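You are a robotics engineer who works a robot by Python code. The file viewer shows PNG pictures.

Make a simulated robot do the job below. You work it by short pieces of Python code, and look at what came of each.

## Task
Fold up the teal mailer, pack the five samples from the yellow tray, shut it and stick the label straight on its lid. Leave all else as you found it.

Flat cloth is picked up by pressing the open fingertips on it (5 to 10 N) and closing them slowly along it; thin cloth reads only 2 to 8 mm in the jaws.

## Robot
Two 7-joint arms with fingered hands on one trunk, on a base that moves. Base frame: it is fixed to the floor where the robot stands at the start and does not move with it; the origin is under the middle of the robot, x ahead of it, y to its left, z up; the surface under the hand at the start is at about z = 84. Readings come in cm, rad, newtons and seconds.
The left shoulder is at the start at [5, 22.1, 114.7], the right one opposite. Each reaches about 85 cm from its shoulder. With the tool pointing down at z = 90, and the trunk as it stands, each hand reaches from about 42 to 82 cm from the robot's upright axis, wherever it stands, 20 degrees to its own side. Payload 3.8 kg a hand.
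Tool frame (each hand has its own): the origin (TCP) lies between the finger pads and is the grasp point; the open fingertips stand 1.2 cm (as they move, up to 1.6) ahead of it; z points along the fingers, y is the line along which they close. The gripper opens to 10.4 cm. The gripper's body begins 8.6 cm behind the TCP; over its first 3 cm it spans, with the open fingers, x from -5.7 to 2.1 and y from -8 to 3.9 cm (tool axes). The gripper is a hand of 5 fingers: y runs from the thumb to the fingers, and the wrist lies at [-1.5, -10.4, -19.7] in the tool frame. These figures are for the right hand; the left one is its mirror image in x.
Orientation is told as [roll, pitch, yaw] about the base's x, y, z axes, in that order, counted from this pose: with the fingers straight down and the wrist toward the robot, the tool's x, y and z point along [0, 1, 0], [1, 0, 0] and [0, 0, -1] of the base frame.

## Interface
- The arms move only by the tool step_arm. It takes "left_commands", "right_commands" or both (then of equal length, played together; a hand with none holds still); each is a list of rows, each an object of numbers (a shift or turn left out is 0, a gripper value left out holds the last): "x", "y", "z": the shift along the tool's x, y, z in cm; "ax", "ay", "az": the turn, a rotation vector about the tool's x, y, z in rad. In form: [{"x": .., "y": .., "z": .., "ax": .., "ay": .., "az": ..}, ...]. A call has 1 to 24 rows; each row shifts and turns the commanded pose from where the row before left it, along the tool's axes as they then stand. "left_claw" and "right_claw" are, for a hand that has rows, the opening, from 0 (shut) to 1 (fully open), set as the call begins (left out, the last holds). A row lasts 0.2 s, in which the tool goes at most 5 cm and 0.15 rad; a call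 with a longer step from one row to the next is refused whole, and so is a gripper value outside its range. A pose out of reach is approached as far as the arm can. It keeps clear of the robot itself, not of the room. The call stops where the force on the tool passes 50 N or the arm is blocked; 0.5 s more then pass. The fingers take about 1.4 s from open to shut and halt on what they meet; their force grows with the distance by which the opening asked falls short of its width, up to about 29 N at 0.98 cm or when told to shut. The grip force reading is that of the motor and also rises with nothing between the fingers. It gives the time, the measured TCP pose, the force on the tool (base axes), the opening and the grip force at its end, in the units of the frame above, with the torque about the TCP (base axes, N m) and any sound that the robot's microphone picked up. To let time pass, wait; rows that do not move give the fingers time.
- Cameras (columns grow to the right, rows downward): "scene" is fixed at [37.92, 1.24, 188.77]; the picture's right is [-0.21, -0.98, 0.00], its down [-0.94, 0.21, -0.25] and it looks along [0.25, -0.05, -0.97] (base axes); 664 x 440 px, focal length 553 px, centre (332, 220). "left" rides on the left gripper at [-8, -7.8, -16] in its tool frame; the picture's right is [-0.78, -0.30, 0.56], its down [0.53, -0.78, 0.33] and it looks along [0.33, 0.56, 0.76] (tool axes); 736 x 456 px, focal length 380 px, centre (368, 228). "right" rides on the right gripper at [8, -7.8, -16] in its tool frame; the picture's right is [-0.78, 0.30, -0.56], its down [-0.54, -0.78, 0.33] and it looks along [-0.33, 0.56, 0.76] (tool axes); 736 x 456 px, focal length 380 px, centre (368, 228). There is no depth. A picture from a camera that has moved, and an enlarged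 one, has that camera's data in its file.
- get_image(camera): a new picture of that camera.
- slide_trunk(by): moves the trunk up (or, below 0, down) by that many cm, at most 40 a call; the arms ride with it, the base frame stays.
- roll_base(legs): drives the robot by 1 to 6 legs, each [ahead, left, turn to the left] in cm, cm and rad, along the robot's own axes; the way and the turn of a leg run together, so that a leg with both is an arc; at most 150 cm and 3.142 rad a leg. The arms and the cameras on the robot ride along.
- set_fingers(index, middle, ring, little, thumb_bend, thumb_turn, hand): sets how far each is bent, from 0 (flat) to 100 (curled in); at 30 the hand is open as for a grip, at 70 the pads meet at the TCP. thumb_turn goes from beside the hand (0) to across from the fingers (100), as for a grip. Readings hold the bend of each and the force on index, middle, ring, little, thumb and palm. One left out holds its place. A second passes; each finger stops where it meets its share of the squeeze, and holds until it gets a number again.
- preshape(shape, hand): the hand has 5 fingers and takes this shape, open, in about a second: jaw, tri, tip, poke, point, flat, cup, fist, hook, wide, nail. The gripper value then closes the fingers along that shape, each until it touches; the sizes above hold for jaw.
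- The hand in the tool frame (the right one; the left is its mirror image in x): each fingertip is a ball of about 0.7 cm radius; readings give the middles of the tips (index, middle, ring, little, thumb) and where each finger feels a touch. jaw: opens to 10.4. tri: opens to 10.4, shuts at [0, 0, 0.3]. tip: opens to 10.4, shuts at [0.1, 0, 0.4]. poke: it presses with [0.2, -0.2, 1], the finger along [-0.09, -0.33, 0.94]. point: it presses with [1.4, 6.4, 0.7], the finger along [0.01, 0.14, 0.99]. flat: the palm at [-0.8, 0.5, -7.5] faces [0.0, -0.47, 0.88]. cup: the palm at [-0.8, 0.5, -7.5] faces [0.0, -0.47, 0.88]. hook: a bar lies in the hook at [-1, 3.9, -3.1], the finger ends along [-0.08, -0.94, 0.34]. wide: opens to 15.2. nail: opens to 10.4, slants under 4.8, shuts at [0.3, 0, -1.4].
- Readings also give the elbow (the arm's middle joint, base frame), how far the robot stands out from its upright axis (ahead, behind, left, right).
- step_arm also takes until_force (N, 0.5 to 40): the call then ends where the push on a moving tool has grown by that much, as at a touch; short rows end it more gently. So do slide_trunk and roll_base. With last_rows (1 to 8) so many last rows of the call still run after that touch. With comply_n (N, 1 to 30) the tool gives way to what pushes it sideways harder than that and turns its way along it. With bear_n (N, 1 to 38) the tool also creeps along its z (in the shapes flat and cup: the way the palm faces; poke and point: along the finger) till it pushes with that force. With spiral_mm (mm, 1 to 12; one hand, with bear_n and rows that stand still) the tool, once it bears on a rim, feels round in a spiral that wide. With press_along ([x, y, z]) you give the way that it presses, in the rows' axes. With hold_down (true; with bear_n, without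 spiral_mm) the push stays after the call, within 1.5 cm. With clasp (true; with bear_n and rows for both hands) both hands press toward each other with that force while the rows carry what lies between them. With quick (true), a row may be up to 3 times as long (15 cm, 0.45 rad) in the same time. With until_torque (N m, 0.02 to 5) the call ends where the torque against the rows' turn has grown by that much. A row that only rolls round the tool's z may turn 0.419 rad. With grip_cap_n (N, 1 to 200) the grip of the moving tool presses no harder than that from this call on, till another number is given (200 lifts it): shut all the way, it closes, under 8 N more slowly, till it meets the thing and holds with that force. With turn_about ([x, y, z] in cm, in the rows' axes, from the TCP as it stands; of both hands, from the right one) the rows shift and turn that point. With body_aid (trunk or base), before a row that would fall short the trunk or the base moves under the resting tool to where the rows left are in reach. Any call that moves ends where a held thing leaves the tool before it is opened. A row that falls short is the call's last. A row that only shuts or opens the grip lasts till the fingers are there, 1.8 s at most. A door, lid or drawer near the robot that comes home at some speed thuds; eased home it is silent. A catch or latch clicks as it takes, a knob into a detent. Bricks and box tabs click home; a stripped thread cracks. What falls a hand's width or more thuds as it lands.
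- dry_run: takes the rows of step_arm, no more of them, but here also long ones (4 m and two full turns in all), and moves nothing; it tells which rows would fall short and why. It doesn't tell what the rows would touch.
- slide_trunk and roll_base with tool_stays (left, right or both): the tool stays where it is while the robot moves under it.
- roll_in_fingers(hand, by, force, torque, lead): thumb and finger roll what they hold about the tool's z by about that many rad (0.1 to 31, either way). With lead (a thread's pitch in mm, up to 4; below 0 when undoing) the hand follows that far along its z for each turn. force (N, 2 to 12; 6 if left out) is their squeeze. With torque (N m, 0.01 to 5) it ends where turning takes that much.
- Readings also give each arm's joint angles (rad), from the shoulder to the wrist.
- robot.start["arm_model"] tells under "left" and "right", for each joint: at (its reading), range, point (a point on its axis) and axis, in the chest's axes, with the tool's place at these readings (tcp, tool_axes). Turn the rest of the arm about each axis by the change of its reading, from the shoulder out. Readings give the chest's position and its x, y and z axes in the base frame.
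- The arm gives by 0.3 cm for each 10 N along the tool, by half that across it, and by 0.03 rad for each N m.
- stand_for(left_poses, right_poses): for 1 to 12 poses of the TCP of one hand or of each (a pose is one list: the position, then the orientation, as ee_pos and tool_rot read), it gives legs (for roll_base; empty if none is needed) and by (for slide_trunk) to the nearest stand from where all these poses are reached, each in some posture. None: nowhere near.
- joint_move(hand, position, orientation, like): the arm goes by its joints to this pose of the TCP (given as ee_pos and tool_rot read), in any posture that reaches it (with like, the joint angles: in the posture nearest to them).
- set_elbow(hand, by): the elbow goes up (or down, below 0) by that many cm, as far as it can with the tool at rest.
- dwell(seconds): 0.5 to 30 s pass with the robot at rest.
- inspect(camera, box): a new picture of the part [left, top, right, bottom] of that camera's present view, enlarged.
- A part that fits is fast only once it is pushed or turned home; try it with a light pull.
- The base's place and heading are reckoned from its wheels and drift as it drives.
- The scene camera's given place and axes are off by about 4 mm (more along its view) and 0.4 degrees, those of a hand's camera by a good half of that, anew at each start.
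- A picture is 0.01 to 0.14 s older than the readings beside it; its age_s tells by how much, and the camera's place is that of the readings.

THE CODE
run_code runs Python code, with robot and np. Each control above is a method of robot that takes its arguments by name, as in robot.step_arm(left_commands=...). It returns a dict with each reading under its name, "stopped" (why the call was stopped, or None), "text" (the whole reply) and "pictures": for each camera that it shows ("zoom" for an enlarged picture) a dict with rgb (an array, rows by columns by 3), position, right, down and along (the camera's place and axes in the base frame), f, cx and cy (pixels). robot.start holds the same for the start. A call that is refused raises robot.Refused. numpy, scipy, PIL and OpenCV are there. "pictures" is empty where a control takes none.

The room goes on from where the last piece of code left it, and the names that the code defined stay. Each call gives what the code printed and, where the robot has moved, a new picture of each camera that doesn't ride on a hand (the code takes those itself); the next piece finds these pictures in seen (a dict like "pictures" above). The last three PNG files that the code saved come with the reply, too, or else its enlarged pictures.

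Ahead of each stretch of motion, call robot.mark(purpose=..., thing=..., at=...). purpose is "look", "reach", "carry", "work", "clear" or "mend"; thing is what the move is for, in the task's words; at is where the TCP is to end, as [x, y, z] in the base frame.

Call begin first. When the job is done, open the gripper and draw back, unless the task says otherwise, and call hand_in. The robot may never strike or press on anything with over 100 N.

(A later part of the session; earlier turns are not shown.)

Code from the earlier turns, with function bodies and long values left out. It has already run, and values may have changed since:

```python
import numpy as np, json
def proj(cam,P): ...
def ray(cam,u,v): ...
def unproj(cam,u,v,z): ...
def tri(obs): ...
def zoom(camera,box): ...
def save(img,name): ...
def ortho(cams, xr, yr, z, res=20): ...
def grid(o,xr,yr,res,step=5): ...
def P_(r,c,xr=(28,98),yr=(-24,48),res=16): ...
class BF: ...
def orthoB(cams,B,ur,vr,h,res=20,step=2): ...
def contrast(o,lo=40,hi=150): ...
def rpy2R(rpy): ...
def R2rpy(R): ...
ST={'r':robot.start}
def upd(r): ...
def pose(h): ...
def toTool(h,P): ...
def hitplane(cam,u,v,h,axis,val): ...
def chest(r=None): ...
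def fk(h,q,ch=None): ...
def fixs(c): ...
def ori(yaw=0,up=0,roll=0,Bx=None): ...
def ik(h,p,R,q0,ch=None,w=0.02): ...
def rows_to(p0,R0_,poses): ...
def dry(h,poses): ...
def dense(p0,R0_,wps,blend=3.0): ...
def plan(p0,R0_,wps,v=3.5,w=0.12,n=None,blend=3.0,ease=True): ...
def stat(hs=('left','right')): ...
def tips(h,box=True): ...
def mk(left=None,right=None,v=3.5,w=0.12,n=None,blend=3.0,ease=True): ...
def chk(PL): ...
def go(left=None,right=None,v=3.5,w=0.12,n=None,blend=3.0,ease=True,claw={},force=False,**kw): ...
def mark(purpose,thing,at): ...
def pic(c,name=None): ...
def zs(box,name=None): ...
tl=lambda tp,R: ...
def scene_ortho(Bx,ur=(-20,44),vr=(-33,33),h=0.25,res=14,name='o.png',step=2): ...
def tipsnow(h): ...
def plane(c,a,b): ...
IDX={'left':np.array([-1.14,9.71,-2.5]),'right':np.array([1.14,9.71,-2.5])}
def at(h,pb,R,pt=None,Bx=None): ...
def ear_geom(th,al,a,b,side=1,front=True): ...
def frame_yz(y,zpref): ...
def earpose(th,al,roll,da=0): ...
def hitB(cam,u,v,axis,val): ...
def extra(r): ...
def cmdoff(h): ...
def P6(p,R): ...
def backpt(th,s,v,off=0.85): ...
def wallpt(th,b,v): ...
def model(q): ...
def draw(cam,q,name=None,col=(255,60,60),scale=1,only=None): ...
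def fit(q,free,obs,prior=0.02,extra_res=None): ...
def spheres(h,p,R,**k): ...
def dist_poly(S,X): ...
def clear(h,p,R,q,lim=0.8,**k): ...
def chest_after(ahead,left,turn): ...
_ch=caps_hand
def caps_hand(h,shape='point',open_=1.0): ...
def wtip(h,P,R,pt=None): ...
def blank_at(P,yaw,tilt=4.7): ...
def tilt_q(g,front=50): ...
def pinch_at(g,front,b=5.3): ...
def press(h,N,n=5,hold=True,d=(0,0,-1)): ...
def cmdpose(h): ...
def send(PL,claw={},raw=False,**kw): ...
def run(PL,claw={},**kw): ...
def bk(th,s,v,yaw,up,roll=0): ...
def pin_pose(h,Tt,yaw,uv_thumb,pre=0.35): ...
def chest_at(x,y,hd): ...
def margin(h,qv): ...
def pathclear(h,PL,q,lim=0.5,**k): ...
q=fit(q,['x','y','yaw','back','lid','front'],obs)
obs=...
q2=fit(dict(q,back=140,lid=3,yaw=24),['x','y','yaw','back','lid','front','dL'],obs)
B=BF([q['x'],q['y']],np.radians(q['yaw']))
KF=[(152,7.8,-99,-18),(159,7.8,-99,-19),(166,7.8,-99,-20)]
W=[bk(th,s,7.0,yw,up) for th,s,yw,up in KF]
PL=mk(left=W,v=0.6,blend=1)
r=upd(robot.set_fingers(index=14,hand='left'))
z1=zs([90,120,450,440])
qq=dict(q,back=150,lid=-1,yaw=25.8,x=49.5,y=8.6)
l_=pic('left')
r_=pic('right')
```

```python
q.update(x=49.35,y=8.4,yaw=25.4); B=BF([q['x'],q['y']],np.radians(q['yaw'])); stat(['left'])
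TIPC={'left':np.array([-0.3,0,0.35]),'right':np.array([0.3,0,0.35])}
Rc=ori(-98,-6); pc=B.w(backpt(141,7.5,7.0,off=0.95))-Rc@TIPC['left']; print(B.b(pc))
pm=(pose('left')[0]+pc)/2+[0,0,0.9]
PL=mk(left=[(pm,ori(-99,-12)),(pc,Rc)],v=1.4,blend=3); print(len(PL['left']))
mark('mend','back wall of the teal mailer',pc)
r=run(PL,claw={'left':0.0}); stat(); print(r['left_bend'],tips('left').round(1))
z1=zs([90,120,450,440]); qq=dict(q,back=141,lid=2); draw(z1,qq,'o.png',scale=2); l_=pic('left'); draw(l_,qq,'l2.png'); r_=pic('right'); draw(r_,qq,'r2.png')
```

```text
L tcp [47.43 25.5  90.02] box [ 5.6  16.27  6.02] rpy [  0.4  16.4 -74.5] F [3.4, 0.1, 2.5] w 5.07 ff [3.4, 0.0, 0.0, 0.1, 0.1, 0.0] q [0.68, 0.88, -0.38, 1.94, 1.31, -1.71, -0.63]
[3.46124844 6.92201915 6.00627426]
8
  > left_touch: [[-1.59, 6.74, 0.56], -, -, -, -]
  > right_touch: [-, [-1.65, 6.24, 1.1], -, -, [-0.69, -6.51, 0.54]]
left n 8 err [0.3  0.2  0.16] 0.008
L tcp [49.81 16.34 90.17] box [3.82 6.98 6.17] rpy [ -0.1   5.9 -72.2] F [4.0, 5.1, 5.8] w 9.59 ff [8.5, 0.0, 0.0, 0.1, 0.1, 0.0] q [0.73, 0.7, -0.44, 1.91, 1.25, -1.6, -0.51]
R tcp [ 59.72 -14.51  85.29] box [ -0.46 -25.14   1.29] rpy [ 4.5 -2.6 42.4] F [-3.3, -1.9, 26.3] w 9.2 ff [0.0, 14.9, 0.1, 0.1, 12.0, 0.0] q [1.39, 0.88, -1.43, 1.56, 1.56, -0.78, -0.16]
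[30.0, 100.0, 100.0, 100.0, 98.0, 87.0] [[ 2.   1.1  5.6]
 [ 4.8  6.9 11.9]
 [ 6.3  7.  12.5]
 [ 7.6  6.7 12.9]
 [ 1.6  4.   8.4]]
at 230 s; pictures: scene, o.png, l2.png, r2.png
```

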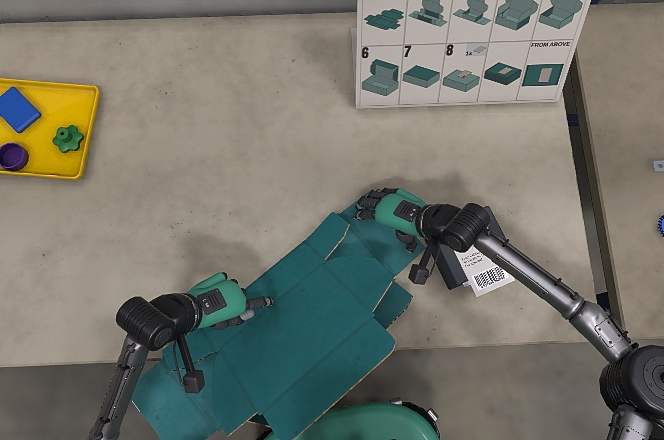

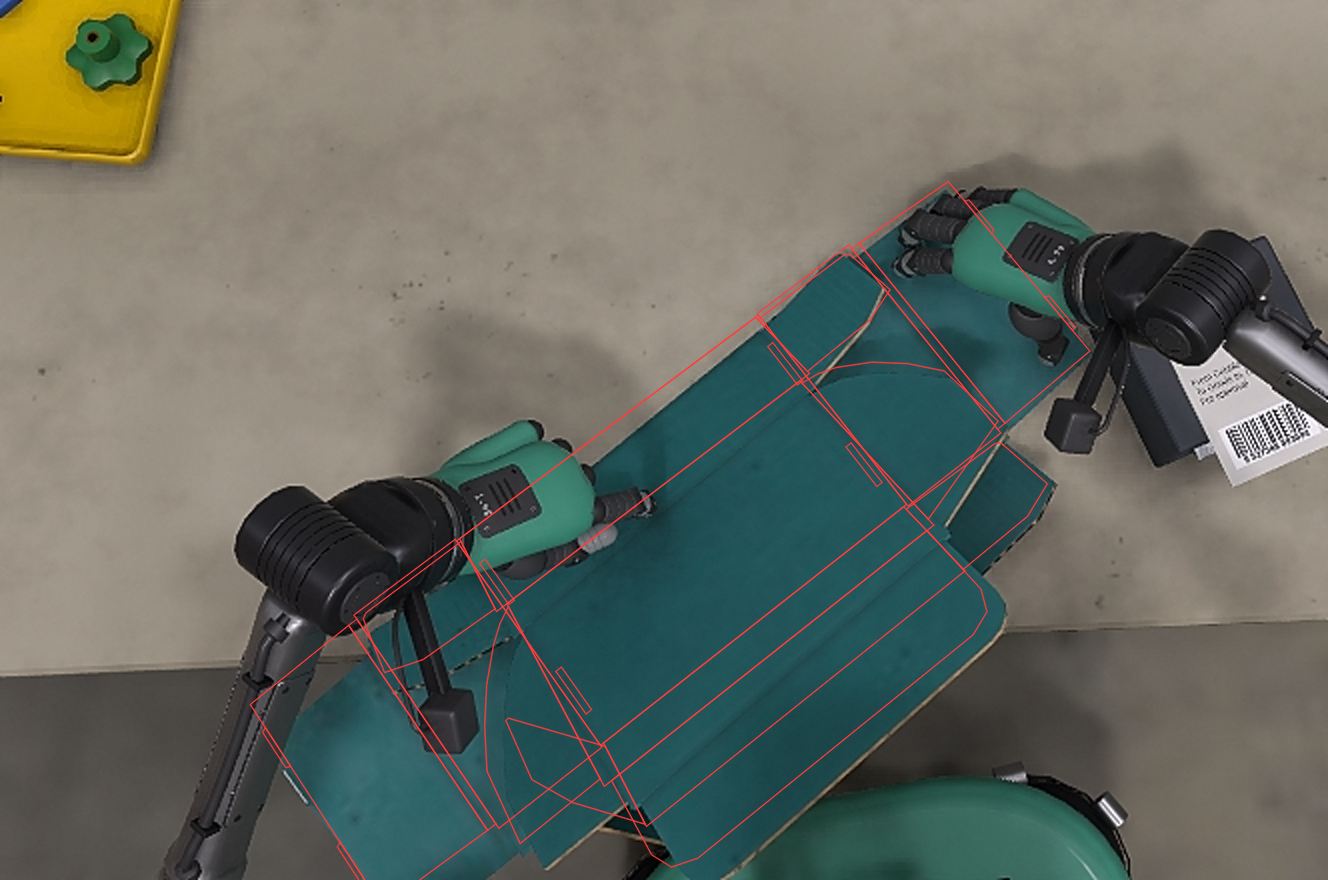

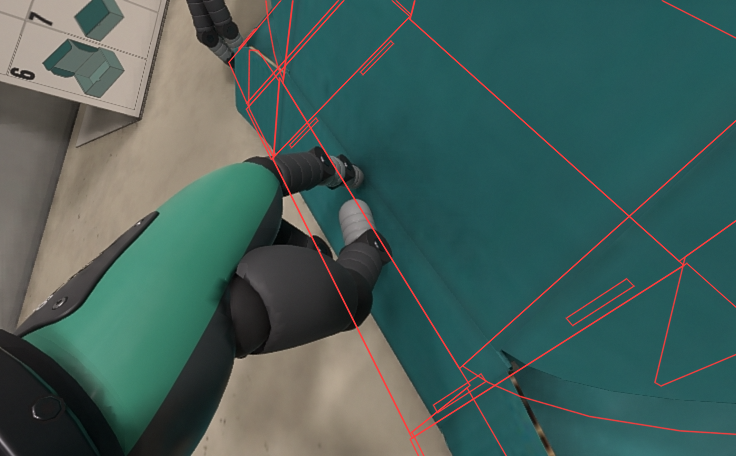

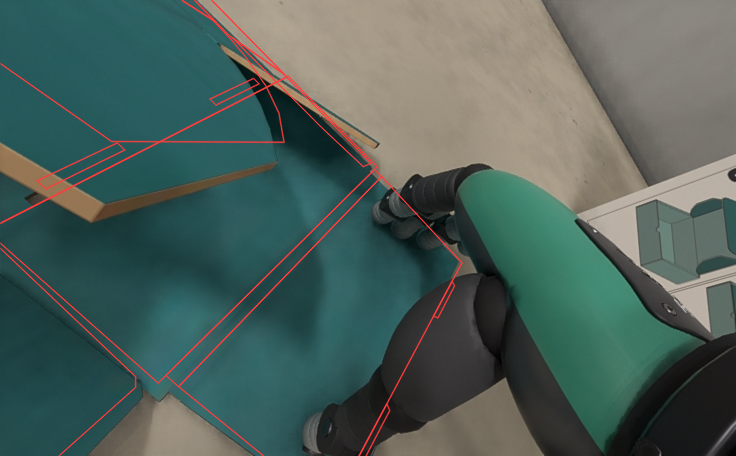

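```python
print(ST['r']['left_shape'],ST['r']['left_fingertips'])
z2=zs([120,200,480,440])
obs=[(z1,'efR',3,527.5,242.5),(z1,'ebR',3,443,143),(z1,'lid',2,474,262.5),(z1,'dR',6,503,216),(z1,'sL',1,259.5,426),(z1,'inL',2,141,379),(z1,'dL',6,273,434),(r_,'ebR',3,378,146),(r_,'dR',5,275,167),(r_,'dR',6,97,216),(r_,'sR',1,160,402),(z1,'sR',1,502,219)]
q2=fit(dict(q,back=145,lid=3,yaw=29),['x','y','yaw','back','lid','front','dL','dR'],obs)
draw(z2,q2,'o.png',scale=2); draw(l_,q2,'l2.png'); draw(r_,q2,'r2.png')
```

```text
point [[-0.98, 6.1, -0.03], [1.0, -0.67, -5.66], [2.49, -0.96, -6.22], [3.74, -0.87, -6.71], [-1.85, 3.0, -2.59]]
{'x': 47.87, 'y': 7.76, 'yaw': 28.72, 'back': 129.9, 'lid': 17.47, 'front': 42.8, 'dL': 26.91, 'dR': 9.83} res cm [0.29 0.24 0.07 0.25 0.76 0.76 0.16 0.31 0.28 0.22 0.15 0.33]
at 232 s; pictures: o.png, l2.png, r2.png
```

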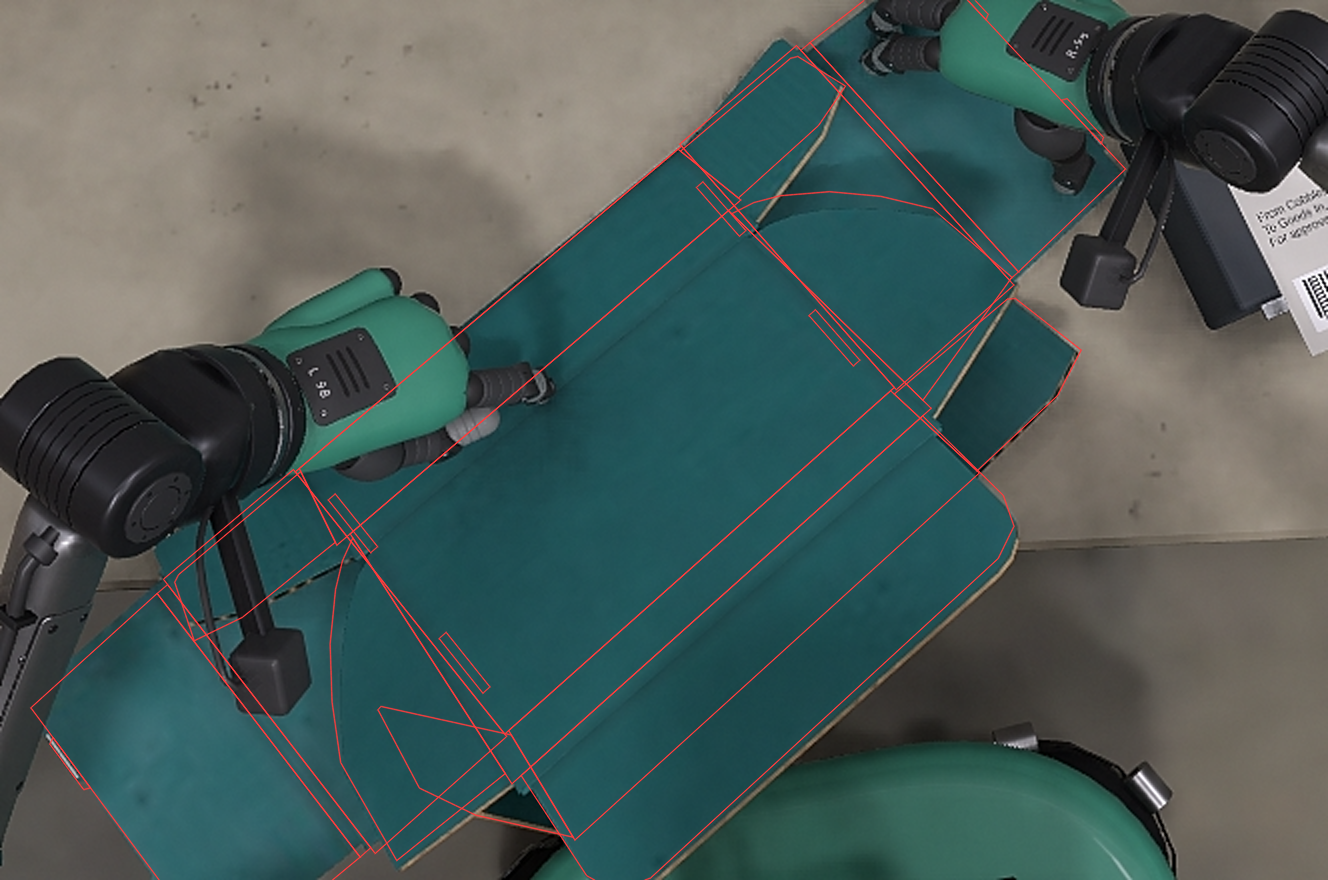

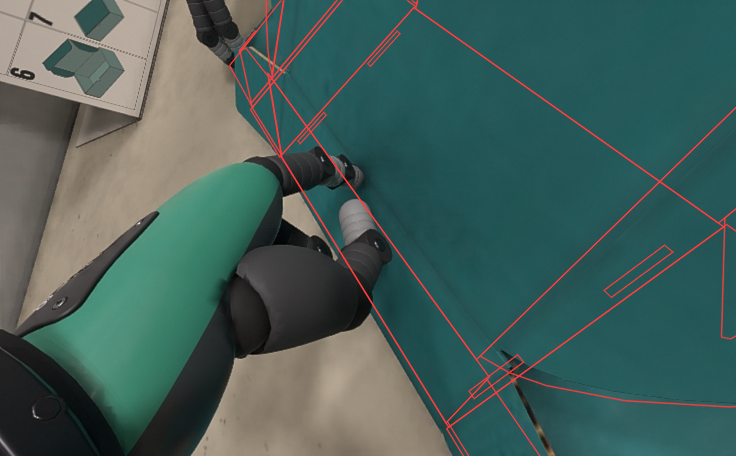

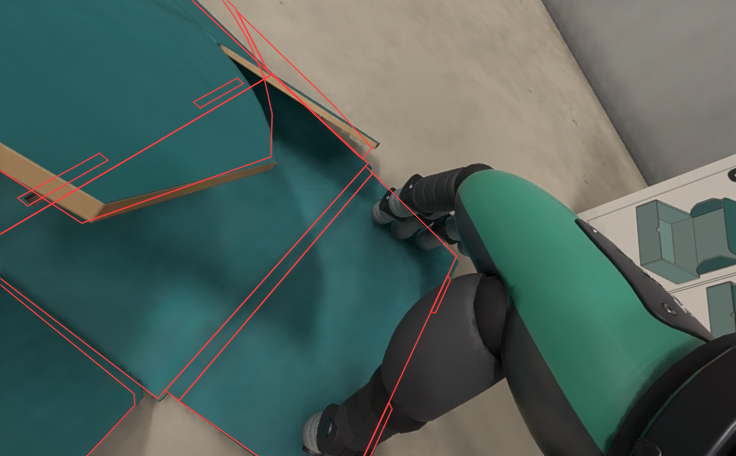

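```python
q.update(x=47.9,y=7.78,yaw=28.8); B=BF([q['x'],q['y']],np.radians(q['yaw'])); stat(['left'])
IDX['left']=np.array([-0.9,6.0,0.1]); IDX['right']=np.array([0.9,6.0,0.1])
t0=tips('left')[0]; print(t0)
KF=[(125,7.2,2.5,-108,-3),(108,7.2,4,-114,3),(92,7.0,6,-120,12),(80,6.5,8,-124,20),(70,6.0,9.5,-126,25)]
W=[at('left',backpt(th,s,v_,0.95),ori(yw,up)) for th,s,v_,yw,up in KF]
def caps_hand(h,shape='point',open_=1.0):
    if shape in('point','point2'):
        C=_ch(h,'point',open_); m=np.array([1 if h=='left' else -1,1,1.]); C=[c for c in C if c[3]!='thumb']
        pts=[(-0.8,-4.0,-10.5),(-0.6,-1.3,-4.8),(-0.9,1.2,-1.7),(-1.7,3.1,-2.55)]
        C+=[(np.array(pts[i])*m,np.array(pts[i+1])*m,r,'thumb') for i,r in enumerate([1.7,1.0,0.8])]
        if shape=='point2':
            C=[c for c in C if c[3]!='index']; pts=[(-0.9,1.6,-7.3),(-0.9,4.6,-3.9),(-0.9,5.6,-1.6),(-0.9,6.0,0.1)]
            C+=[(np.array(pts[i])*m,np.array(pts[i+1])*m,r,'index') for i,r in enumerate([0.95,0.85,0.72])]
        return C
    return _ch(h,shape,open_)
for (th,*_),(p_,R_) in zip(KF,W):
    qv,e=ik('left',p_,R_,ST['r']['left_joint angles']); print(th,clear('left',p_,R_,dict(q,back=th,lid=2),0.5,shape='point2'),round(e,2),round(margin('left',qv),2))
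PL=mk(left=W,v=2.2,blend=2); print(len(PL['left']),chk(PL))
```

```text
L tcp [49.81 16.34 90.17] box [5.8  6.58 6.17] rpy [ -0.1   5.9 -72.2] F [4.0, 5.1, 5.8] w 9.59 ff [8.5, 0.0, 0.0, 0.1, 0.1, 0.0] q [0.73, 0.7, -0.44, 1.91, 1.25, -1.6, -0.51]
[3.67796742 0.80832928 5.57460091]
125 {'index-back': 0.1} 0.0 0.39
108 {'index-back': 0.1, 'index-lid': 0.4} 0.0 0.37
92 {'index-back': 0.1, 'index-lid': 0.4} 0.0 0.38
80 {'index-back': 0.1, 'index-lid': 0.2} 0.0 0.32
70 {'index-back': 0.1, 'index-lid': 0.2, 'index-dL': 0.5} 0.0 0.27
8 True
at 234 s; pictures: scene
```

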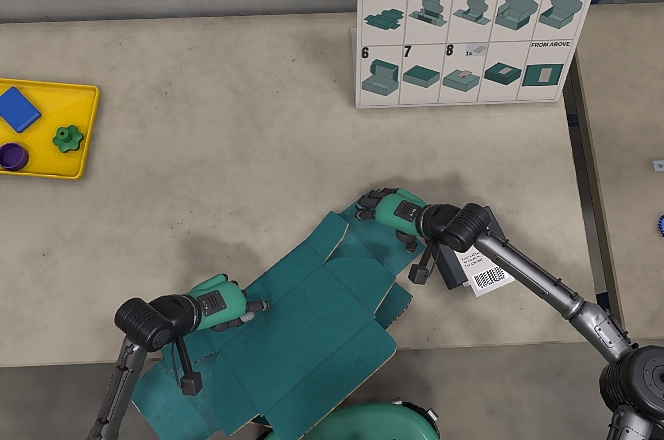

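```python
mark('work','back wall of the teal mailer',W[-1][0])
r=send(PL); stat(); print(r['left_bend'],tips('left').round(1))
z1=zs([100,120,460,440]); qq=dict(q,back=77,lid=2); draw(z1,qq,'o.png',scale=2); l_=pic('left'); draw(l_,qq,'l2.png'); r_=pic('right'); draw(r_,qq,'r2.png')
```

```text
> left_touch: [[-1.82, 6.75, 0.58], -, -, -, -]
  > right_touch: [-, [-1.52, 6.2, 1.1], -, -, [-0.63, -6.51, 0.68]]
left n 8 err [-0.08 -0.25 -0.01] 0.003
L tcp [54.76 26.64 87.06] box [15.1  13.22  3.06] rpy [  0.1 -25.1 -97.1] F [0.0, -0.3, 0.0] w 9.59 ff [0.5, 0.0, 0.0, 0.1, 0.0, 0.1] q [0.81, 0.64, -0.24, 1.1, 1.76, -1.8, -1.52]
R tcp [ 59.8  -14.58  85.27] box [ -0.34 -25.33   1.27] rpy [ 4.7 -2.3 42.1] F [-1.7, -1.3, 27.0] w 9.19 ff [0.0, 13.1, 0.0, 0.0, 13.6, 0.0] q [1.39, 0.88, -1.44, 1.56, 1.55, -0.79, -0.15]
[29.0, 100.0, 100.0, 100.0, 98.0, 87.0] [[10.7  9.4  5.7]
 [17.7 15.1  7.9]
 [19.2 14.6  8.3]
 [20.2 14.   8.8]
 [12.6 13.   6.7]]
at 238 s; pictures: scene, o.png, l2.png, r2.png
```

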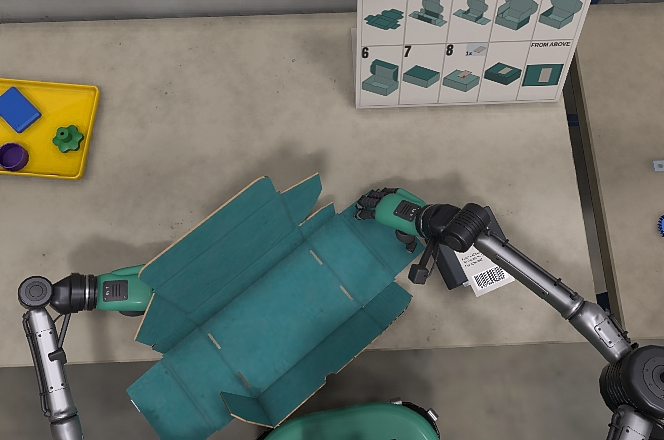

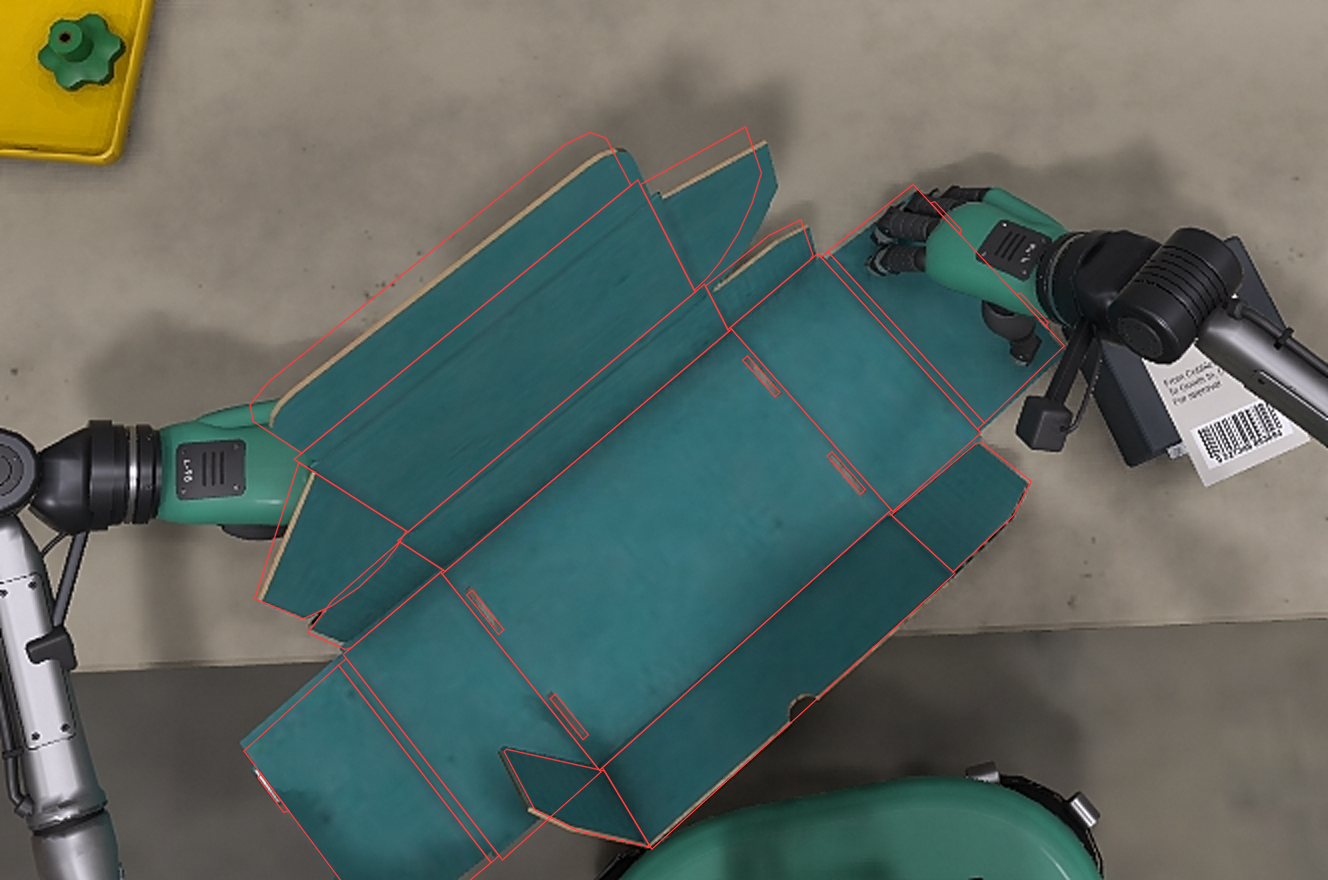

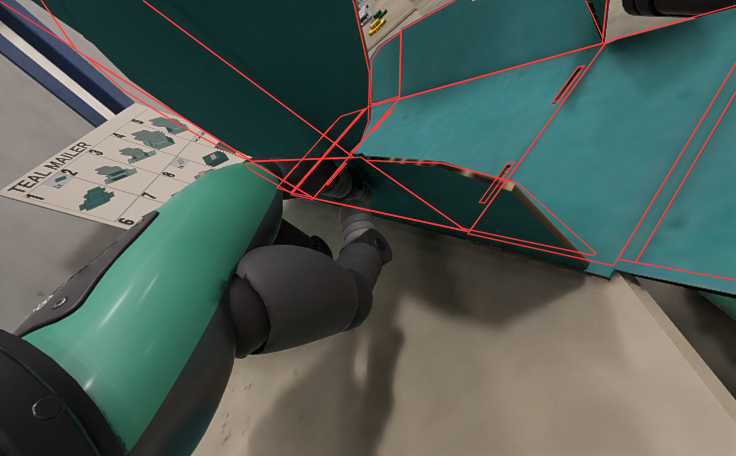

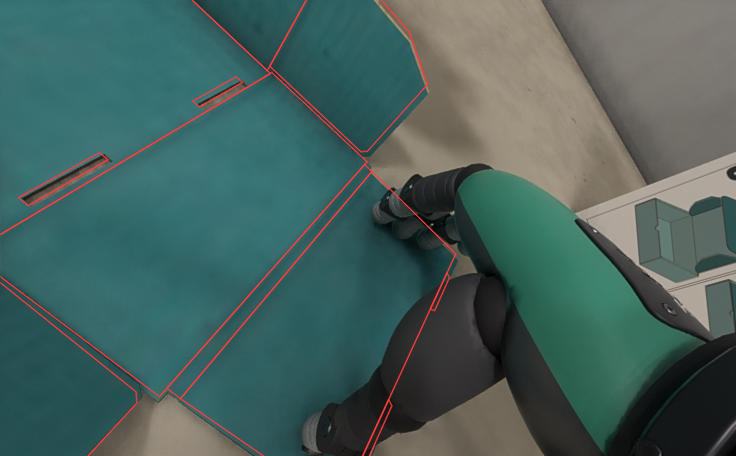

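```python
obs=[(z1,'inL',2,121,371),(z1,'dR',5,389,94),(z1,'dR',6,383,71),(z1,'lid',2,329,97),(z1,'front',1,325.5,423.5),(z1,'ebR',3,403,113),(z1,'efR',3,514,241.5),(z1,'efL',3,265,405),(z1,'efL',2,251,375),(l_,'ebL',3,514,186),(r_,'ebR',3,427,90),(z1,'dL',6,130,299)]
q=fit(dict(q,back=80,lid=3),['x','y','yaw','back','lid','front','dL','efL'],obs); B=BF([q['x'],q['y']],np.radians(q['yaw']))
def eartip(th,al,a,b,side=1,front=False,off=0.9):
    P,n,ea,eb=ear_geom(th,al,a,b,side,front); return P-off*n
KF=[(79,-6,5.0,3.4,-126,25),(80,25,5.2,3.0,-116,22),(82,55,5.2,2.5,-102,18),(80,85,5.2,2.0,-84,15),(77,112,5.0,1.9,-68,15),(74,130,4.8,2.0,-58,15),(72,142,4.6,2.2,-54,15)]
W=[at('left',eartip(th,al,a,b),ori(yw,up)) for th,al,a,b,yw,up in KF]
qv=ST['r']['left_joint angles']
for (th,al,*_),(p_,R_) in zip(KF,W):
    qv,e=ik('left',p_,R_,qv); print(al,B.b(p_+R_@IDX['left']).round(1),clear('left',p_,R_,dict(q,back=th,ebL=max(al,0)),0.6,shape='point2'),round(e,2),round(margin('left',qv),2))
```

```text
{'x': 48.11, 'y': 7.79, 'yaw': 28.0, 'back': 81.67, 'lid': 0.49, 'front': 41.91, 'dL': 20.92, 'efL': 65.23} res cm [0.06 0.32 0.08 0.07 0.2  0.21 0.26 0.07 0.12 0.22 0.03 0.33]
-6 [10.4 17.5  3.3] {'index-ebL': 0.6} 0.0 0.12
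25 [ 7.6 17.7  3.4] {'index-ebL': 0.0} 0.0 0.31
55 [ 5.  16.3  3.2] {'index-ebL': 0.0} 0.0 0.49
85 [ 3.7 13.9  3.1] {'index-ebL': 0.0} 0.0 0.33
112 [ 4.  11.6  3.2] {'index-ebL': 0.0} 0.0 0.14
130 [ 4.9 10.2  3.3] {'index-ebL': 0.0} 0.0 0.06
142 [5.7 9.5 3.4] {'index-ebL': 0.0} 0.0 0.05
at 238 s; pictures: none, as the robot has not moved
```

```python
W0=[at('left',[11.7,15.5,4.0],ori(-126,25))]
PL=mk(left=W0+W,v=2.2,blend=2); ok=chk(PL); print(len(PL['left']),ok)
if ok:
    mark('work','back-left ear of the teal mailer',W[-1][0])
    r=send(PL); stat(); print(tips('left').round(1))
    z1=zs([100,120,460,440]); qq=dict(q,back=75,ebL=138); draw(z1,qq,'o.png',scale=2); l_=pic('left'); draw(l_,qq,'l2.png')
```

```text
16 True
  > left_touch: [[-1.07, 6.96, 0.48], -, -, -, -]
  > right_touch: [-, [-1.54, 6.25, 1.11], -, -, [-0.62, -6.43, 0.7]]
left n 16 err [-0.17  0.08  0.09] 0.006
L tcp [43.67 22.33 86.02] box [ 2.91 14.92  2.02] rpy [ -0.2 -15.2 -26.1] F [-0.9, 0.7, 0.9] w 9.59 ff [0.7, 0.0, 0.1, 0.0, 0.1, 0.0] q [-0.32, 0.69, 0.18, 2.46, 0.73, -1.0, 0.03]
R tcp [ 59.8  -14.59  85.28] box [ -0.19 -25.25   1.28] rpy [ 4.7 -2.3 41.8] F [-1.6, -1.7, 27.1] w 9.2 ff [0.1, 12.8, 0.0, 0.0, 13.5, 0.1] q [1.4, 0.88, -1.44, 1.56, 1.55, -0.79, -0.15]
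[[ 5.4  9.2  3.8]
 [ 2.5 17.2  7.3]
 [ 3.4 18.5  7.8]
 [ 4.4 19.2  8.3]
 [ 2.7 12.   5.3]]
at 245 s; pictures: scene, o.png, l2.png
```

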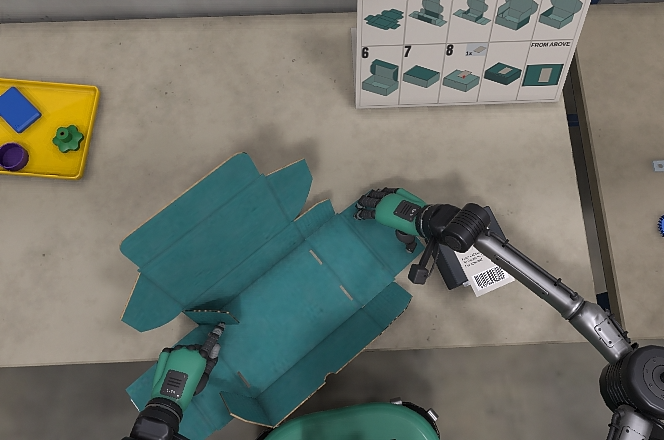

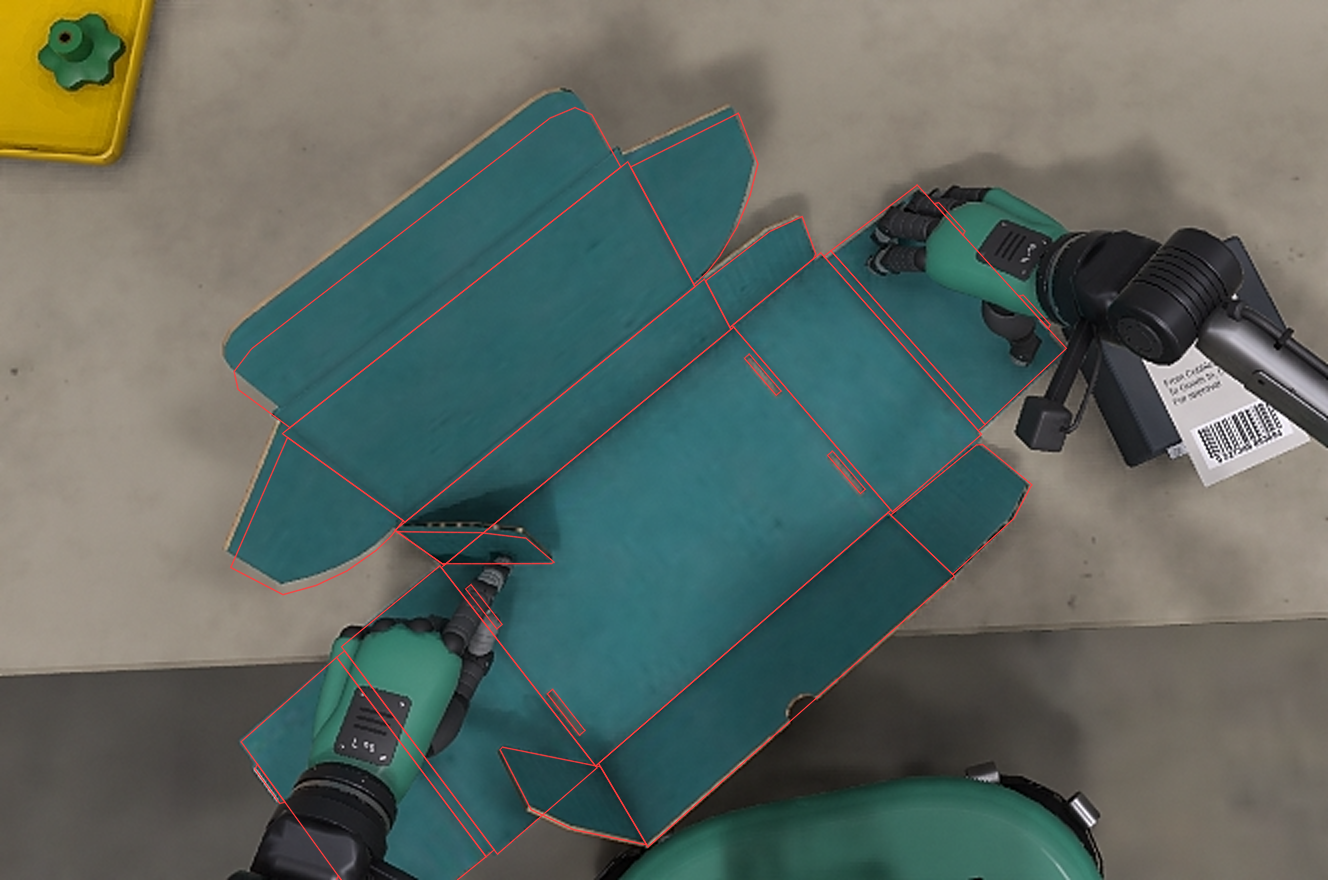

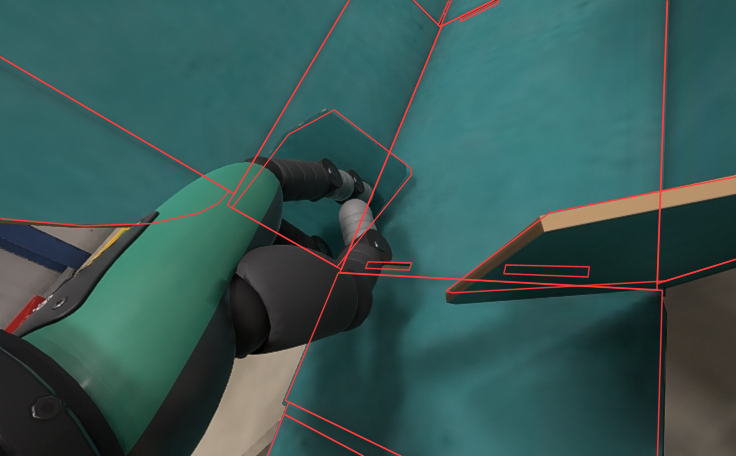

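```python
KA=[(72,152,4.6,2.2,-56,15),(71,163,4.6,2.2,-58,15),(72,140,4.7,2.2,-62,16),(74,110,5.0,2.2,-75,18),(75,76,5.4,2.5,-92,22)]
WA=[at('left',eartip(th,al,a,b),ori(yw,up)) for th,al,a,b,yw,up in KA]
WM=[at('left',[-1.5,17.8,5.5],ori(-108,25))]
KB=[(42,50,5.2,3.3,-120,28),(42,85,5.2,3.3,-120,28),(41,115,5.2,3.3,-120,26),(39,142,5.2,3.3,-120,22),(36,167,5.2,3.3,-120,18)]
WB=[at('left',eartip(th,al,a,b,front=True),ori(yw,up)) for th,al,a,b,yw,up in KB]
qv=ST['r']['left_joint angles']
QS=[dict(q,back=th,ebL=max(al,85)) for th,al,*_ in KA]+[dict(q,back=75,ebL=85)]+[dict(q,back=75,ebL=85,front=th,efL=max(al,65)) for th,al,*_ in KB]
for qq,(p_,R_) in zip(QS,WA+WM+WB):
    qv,e=ik('left',p_,R_,qv); print(qq['ebL'],qq['efL'],B.b(p_+R_@IDX['left']).round(1),clear('left',p_,R_,qq,0.6,shape='point2'),round(e,2),round(margin('left',qv),2),round(qv[3],2))
PL1=mk(left=WA[:2],v=1.2,blend=1); print(chk(PL1))
print(dry('left',WA+WM+WB))
```

```text
152 65.22616816593194 [6.3 9.  3.2] {'index-ebL': 0.0} 0.0 0.1 2.42
163 65.22616816593194 [7.  8.5 3. ] {'index-ebL': 0.0} 0.0 0.15 2.37
140 65.22616816593194 [5.6 9.6 3.4] {'index-ebL': 0.0} 0.0 0.13 2.39
110 65.22616816593194 [ 4.2 11.7  3.7] {'index-ebL': 0.0} 0.0 0.23 2.28
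85 65.22616816593194 [ 4.2 14.8  3.9] {} 0.0 0.49 2.02
85 65.22616816593194 [-1.5 17.8  5.5] {} 0.0 0.5 1.99
85 65 [-8.6 16.6  4.9] {} 0.0 0.44 2.07
85 85 [-7.4 13.9  6.2] {'index-efL': 0.0} 0.0 0.45 2.06
85 115 [-7.5 11.2  6.2] {'index-efL': 0.0} 0.0 0.44 2.08
85 142 [-8.5  9.1  5.3] {'index-efL': 0.0} 0.0 0.39 2.12
85 167 [-9.9  7.7  3.8] {'index-efL': 0.0} 0.0 0.34 2.17
True
every row is in reach
at 247 s; pictures: scene
```

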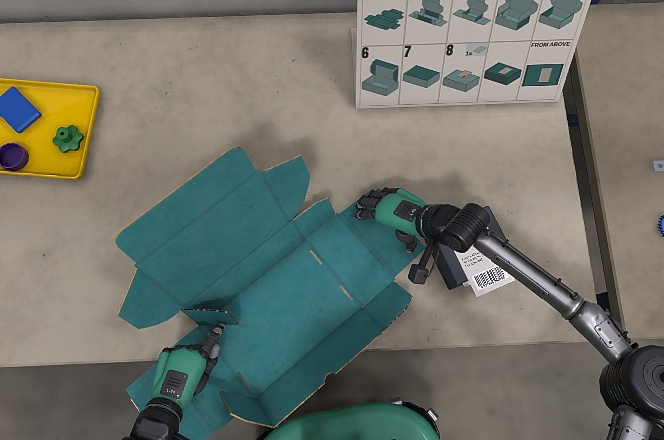

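```python
r=send(PL1); print(tips('left')[0].round(1),r['left_force']); za=zs([100,120,460,440],'za.png')
mark('work','front-left ear of the teal mailer',WB[-1][0])
PL=mk(left=WA[2:]+WM+WB,v=2.4,blend=2); print(len(PL['left']))
r=run(PL); stat(); print(tips('left').round(1))
z1=zs([100,120,460,440]); qq=dict(q,back=72,ebL=85,front=38,efL=160); draw(z1,qq,'o.png',scale=2); l_=pic('left'); draw(l_,qq,'l2.png')
```

```text
> left_touch: [[-1.11, 7.05, 0.49], -, -, -, -]
  > right_touch: [-, [-1.53, 6.16, 1.11], -, -, [-0.6, -6.45, 0.71]]
left n 2 err [-0.08 -0.16 -0.05] 0.004
[6.5 7.8 3. ] [-0.9, 0.2, 0.5]
16
  > left_touch: [[-1.74, 6.81, 0.47], -, -, -, -]
  > right_touch: [-, [-1.56, 6.2, 1.06], -, -, [-0.53, -6.52, 0.66]]
left n 16 err [0.19 0.25 0.  ] 0.008
L tcp [37.06 15.94 86.04] box [-5.93 12.38  2.04] rpy [ -0.3 -18.4 -92. ] F [0.6, 0.2, 0.2] w 9.59 ff [0.8, 0.1, 0.1, 0.1, 0.0, 0.0] q [0.05, 0.95, -0.1, 2.16, 1.78, -1.26, -1.09]
R tcp [ 59.83 -14.58  85.22] box [ -0.16 -25.26   1.22] rpy [ 4.6 -2.3 41.7] F [-1.1, -1.4, 26.4] w 9.2 ff [0.0, 12.6, 0.0, 0.0, 14.0, 0.0] q [1.39, 0.88, -1.44, 1.56, 1.55, -0.78, -0.15]
[[-10.1   8.    4.2]
 [ -3.8  14.    7.2]
 [ -2.3  13.6   7.6]
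 [ -1.2  13.    8.1]
 [ -8.5  11.5   5.5]]
at 254 s; pictures: scene, za.png, o.png, l2.png
```

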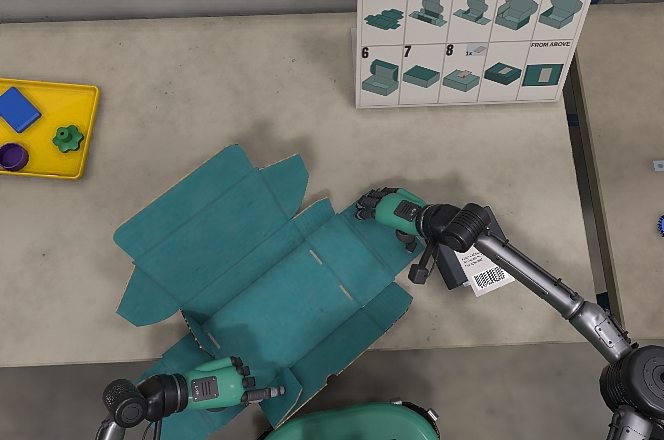

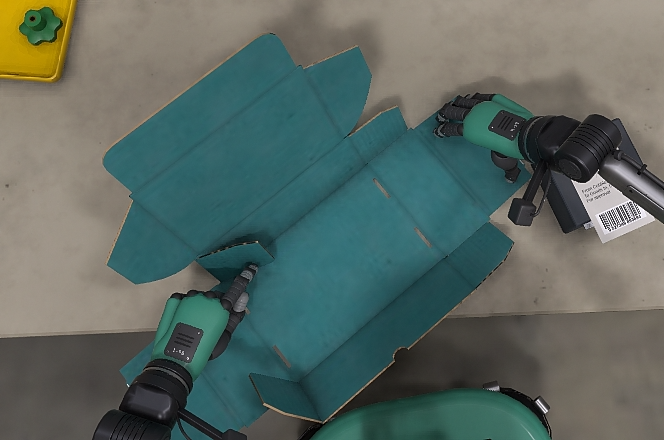

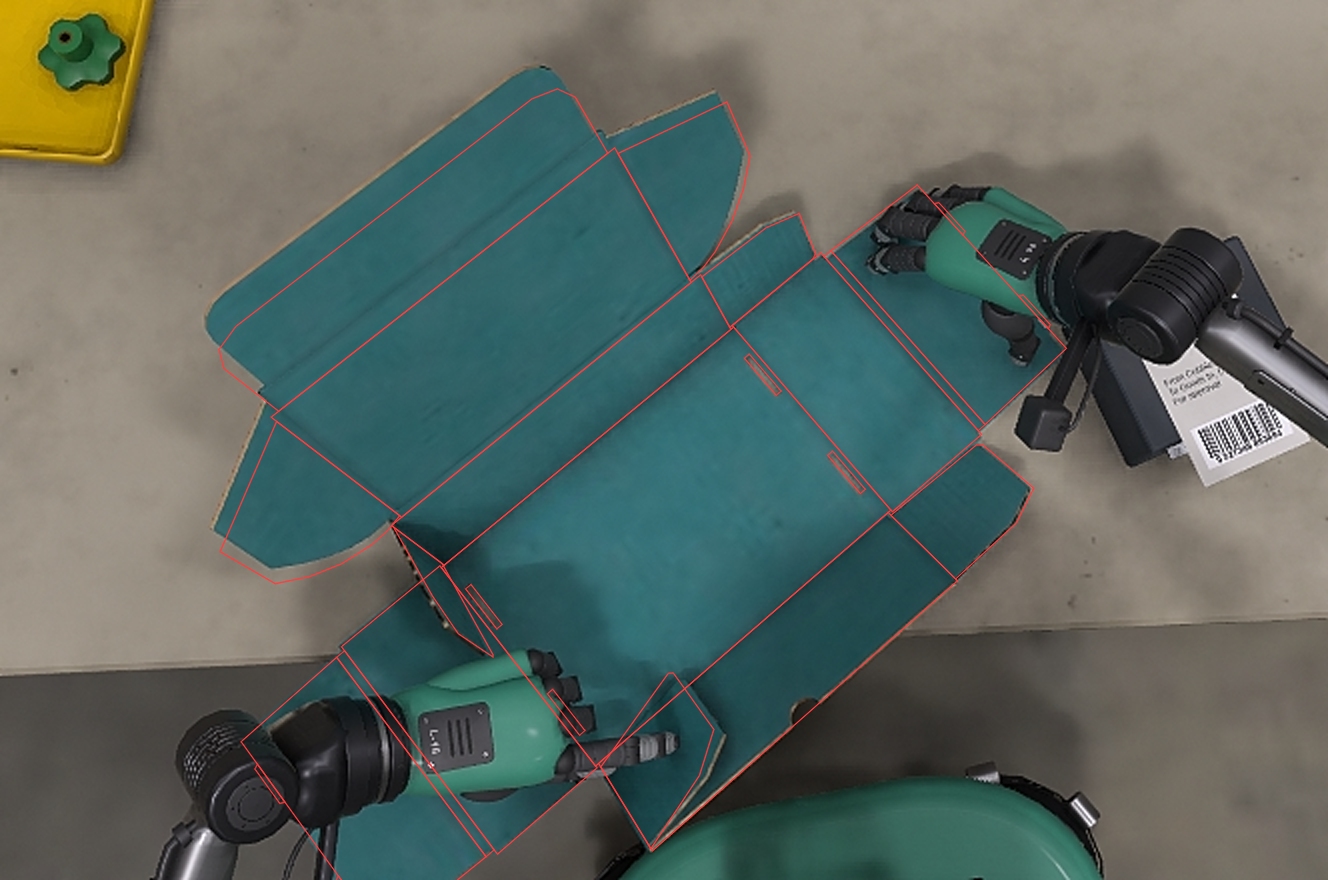

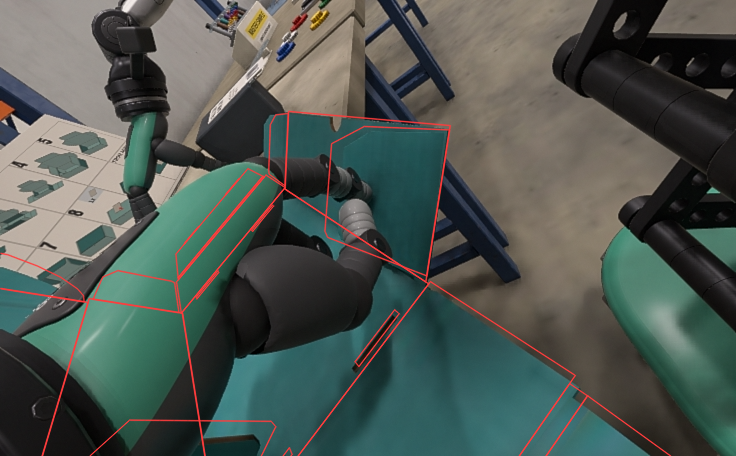

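```python
q.update(back=70,lid=-1,ebL=84,front=40,efL=87)
def jawtips(h,o):
    s=1 if h=='left' else -1
    return np.array([s*1.1,0.72+5.17*o,0.4]),np.array([0,-0.8-5.12*o,0.22])
FT,TT=jawtips('left',0.75)
KB2=[(38,140,5.2,3.3,-120,22),(40,110,5.2,3.3,-118,28),(41,75,5.2,3.3,-112,34)]
WB2=[at('left',eartip(th,al,a,b,front=True),ori(yw,up)) for th,al,a,b,yw,up in KB2]
WO=[at('left',[-6,25,9],ori(-102,48)),at('left',[-4,35,5],ori(-94,65)),at('left',[-3,36.5,-2.6],ori(-90,75),FT)]
def chest_dz(dz):
    c,C=chest(); return c+[0,0,dz],C
qv=ST['r']['left_joint angles']
for p_,R_ in WB2+WO:
    qv,e=ik('left',p_,R_,qv); print(B.b(p_).round(1),p_.round(1),clear('left',p_,R_,q,0.6,shape='point2'),round(e,2),round(margin('left',qv),2),qv.round(2))
print('lift');
for dz in (0,6):
  qw=qv.copy()
  for pt,up in (([-4,24,-1.5],75),([-4,18.5,5.5],75),([-4,13.7,7.2],75),([-3.5,13.7,12.8],75),([-3,7.9,9.3],50),([-3,11.5,4],0)):
    p_,R_=at('left',pt,ori(-90,up),FT); qw,e=ik('left',p_,R_,qw,chest_dz(dz)); print(dz,pt,round(e,2),round(margin('left',qw),2),qw.round(2))
for dz in (0,6):
  for yw in (-4,-10):
    qv=ST['r']['right_joint angles']; out=[]
    for p_,R_ in [(B.w([-13.2,-3.8,8.4]),ori(yw,15)),(B.w(wallpt(42,4.5,-3.8)),ori(yw,24))]:
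        qv,e=ik('right',p_,R_,qv,chest_dz(dz)); out.append((round(e,2),round(margin('right',qv),2),round(qv[3],2)))
    print(dz,yw,out)
```

```text
[-4.9 13.6  3.3] [37.4 17.5 87.3] {'thumb-efL': -0.8, 'index-efL': -0.8, 'fist-efL': -0.9} 0.0 0.39 [-0.    0.94 -0.01  2.13  1.87 -1.29 -1.16]
[-4.3 16.   3.6] [36.8 19.9 87.6] {'index-efL': -0.9} 0.0 0.42 [-0.15  0.88  0.16  2.09  1.97 -1.34 -1.27]
[-5.  19.1  2.7] [34.7 22.3 86.7] {} 0.0 0.41 [-0.36  0.74  0.37  2.1   2.02 -1.37 -1.37]
[-4.3 28.8  4.6] [30.8 31.2 88.6] {} 0.0 0.42 [-0.53  0.52  0.7   1.96  2.26 -1.59 -1.52]
[-2.9 37.6 -0.4] [27.9 39.6 83.6] {} 0.0 0.13 [-0.43  0.46  0.73  1.46  2.43 -1.87 -1.75]
[-4.1 38.1 -6.9] [26.6 39.5 77.1] {} 0.0 0.03 [-0.35  0.52  0.48  1.09  2.58 -1.98 -2.06]
lift
0 [-4, 24, -1.5] 0.0 0.34 [-0.39  0.34  0.38  1.47  2.49 -1.67 -2.03]
0 [-4, 18.5, 5.5] 0.0 0.39 [-0.46  0.3   0.37  1.81  2.47 -1.44 -1.89]
0 [-4, 13.7, 7.2] 0.0 0.46 [-0.43  0.27  0.29  1.9   2.4  -1.31 -1.85]
0 [-3.5, 13.7, 12.8] 0.0 0.44 [-0.45  0.31  0.35  2.07  2.42 -1.22 -1.73]
0 [-3, 7.9, 9.3] 0.0 0.25 [-0.45  0.57  0.26  2.26  2.02 -0.89 -1.36]
0 [-3, 11.5, 4] 0.0 0.06 [-0.17  1.16  0.15  2.45  1.37 -1.14 -0.32]
6 [-4, 24, -1.5] 0.0 0.22 [-0.24  0.34  0.31  1.16  2.42 -1.78 -2.16]
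6 [-4, 18.5, 5.5] 0.0 0.44 [-0.37  0.28  0.32  1.58  2.42 -1.54 -2.  ]
6 [-4, 13.7, 7.2] 0.0 0.5 [-0.35  0.23  0.26  1.68  2.37 -1.43 -1.97]
6 [-3.5, 13.7, 12.8] 0.0 0.48 [-0.4   0.25  0.3   1.88  2.38 -1.33 -1.84]
6 [-3, 7.9, 9.3] 0.0 0.41 [-0.41  0.43  0.21  2.1   1.97 -1.   -1.52]
6 [-3, 11.5, 4] 0.0 0.13 [-0.18  0.7   0.09  2.38  1.09 -1.37 -0.55]
0 -4 [(np.float64(3.08), 0.03, np.float64(2.48)), (np.float64(1.18), 0.03, np.float64(2.48))]
0 -10 [(np.float64(2.93), 0.03, np.float64(2.48)), (np.float64(0.97), 0.03, np.float64(2.48))]
6 -4 [(np.float64(1.27), 0.03, np.float64(2.48)), (np.float64(0.0), 0.12, np.float64(2.39))]
6 -10 [(np.float64(1.13), 0.03, np.float64(2.48)), (np.float64(0.0), 0.13, np.float64(2.38))]
at 254 s; pictures: none, as the robot has not moved
```

```python
x0,y0,h0=ST['r']['robot x, y, heading']
WO=[at('left',[-6,25,9],ori(-102,48)),at('left',[-4,33.5,4],ori(-92,60)),at('left',[-3,34,-2.6],ori(-86,68),FT)]
qv=ST['r']['left_joint angles']
for p_,R_ in WB2+WO: qv,e=ik('left',p_,R_,qv)
print(round(e,2),qv.round(2))
Bn=BF([50.0,8.6],np.radians(22))
for cand in [(-3.5,2.4,-2.3),(-3.5,2.4,5),(-2,2.4,-2.3),(-3,-1,5),(-3,5,0)]:
    ch=chest_at(cand[0],cand[1],np.radians(cand[2])); out=[]; qw=qv.copy()
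    qw,e=ik('left',*WO[-1],qw,ch); out.append((round(e,1),round(margin('left',qw),2)))
    for pt,up in (([-5,24,-1.5],72),([-5,13.7,7.2],72),([-3.5,13.7,12.8],72),([-3,7.9,9.3],50),([-3,11.5,4],0)):
        p_,R_=at('left',pt,ori(-90,up,Bx=Bn),FT,Bn); qw,e=ik('left',p_,R_,qw,ch); out.append((round(e,1),round(margin('left',qw),2)))
    qr_=ST['r']['right_joint angles']
    for p_,R_ in [(B.w([-13.2,-3.8,8.4]),ori(-5,15)),(B.w(wallpt(42,4.5,-3.8)),ori(-5,25)),(Bn.w(wallpt(88,4.2,-3.8)),ori(0,-8,Bx=Bn))]:
        qr_,e=ik('right',p_,R_,qr_,ch); out.append(('R',round(e,1),round(margin('right',qr_),2)))
    print(cand,[tuple(float(a) if not isinstance(a,str) else a for a in o_) for o_ in out])
```

```text
0.0 [-0.39  0.34  0.68  1.33  2.37 -1.85 -1.93]
(-3.5, 2.4, -2.3) [(0.0, 0.22), (0.0, 0.23), (0.0, 0.54), (0.0, 0.62), (0.0, 0.62), (0.0, 0.45), ('R', 0.0, 0.08), ('R', 0.0, 0.15), ('R', 0.0, 0.55)]
(-3.5, 2.4, 5) [(0.0, 0.23), (0.0, 0.22), (0.0, 0.52), (0.0, 0.58), (0.0, 0.71), (0.0, 0.37), ('R', 1.1, 0.03), ('R', 0.0, 0.06), ('R', 0.0, 0.49)]
(-2, 2.4, -2.3) [(0.0, 0.21), (0.0, 0.23), (0.0, 0.54), (0.0, 0.62), (0.0, 0.57), (0.0, 0.39), ('R', 0.0, 0.03), ('R', 0.0, 0.11), ('R', 0.0, 0.51)]
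(-3, -1, 5) [(0.0, 0.15), (0.0, 0.14), (0.0, 0.46), (0.0, 0.53), (0.0, 0.68), (0.0, 0.38), ('R', 0.1, 0.03), ('R', 0.0, 0.1), ('R', 0.0, 0.54)]
(-3, 5, 0) [(0.0, 0.27), (0.0, 0.28), (0.0, 0.58), (0.0, 0.63), (0.0, 0.6), (0.0, 0.44), ('R', 0.7, 0.03), ('R', 0.0, 0.08), ('R', 0.0, 0.46)]
at 254 s; pictures: none, as the robot has not moved
```

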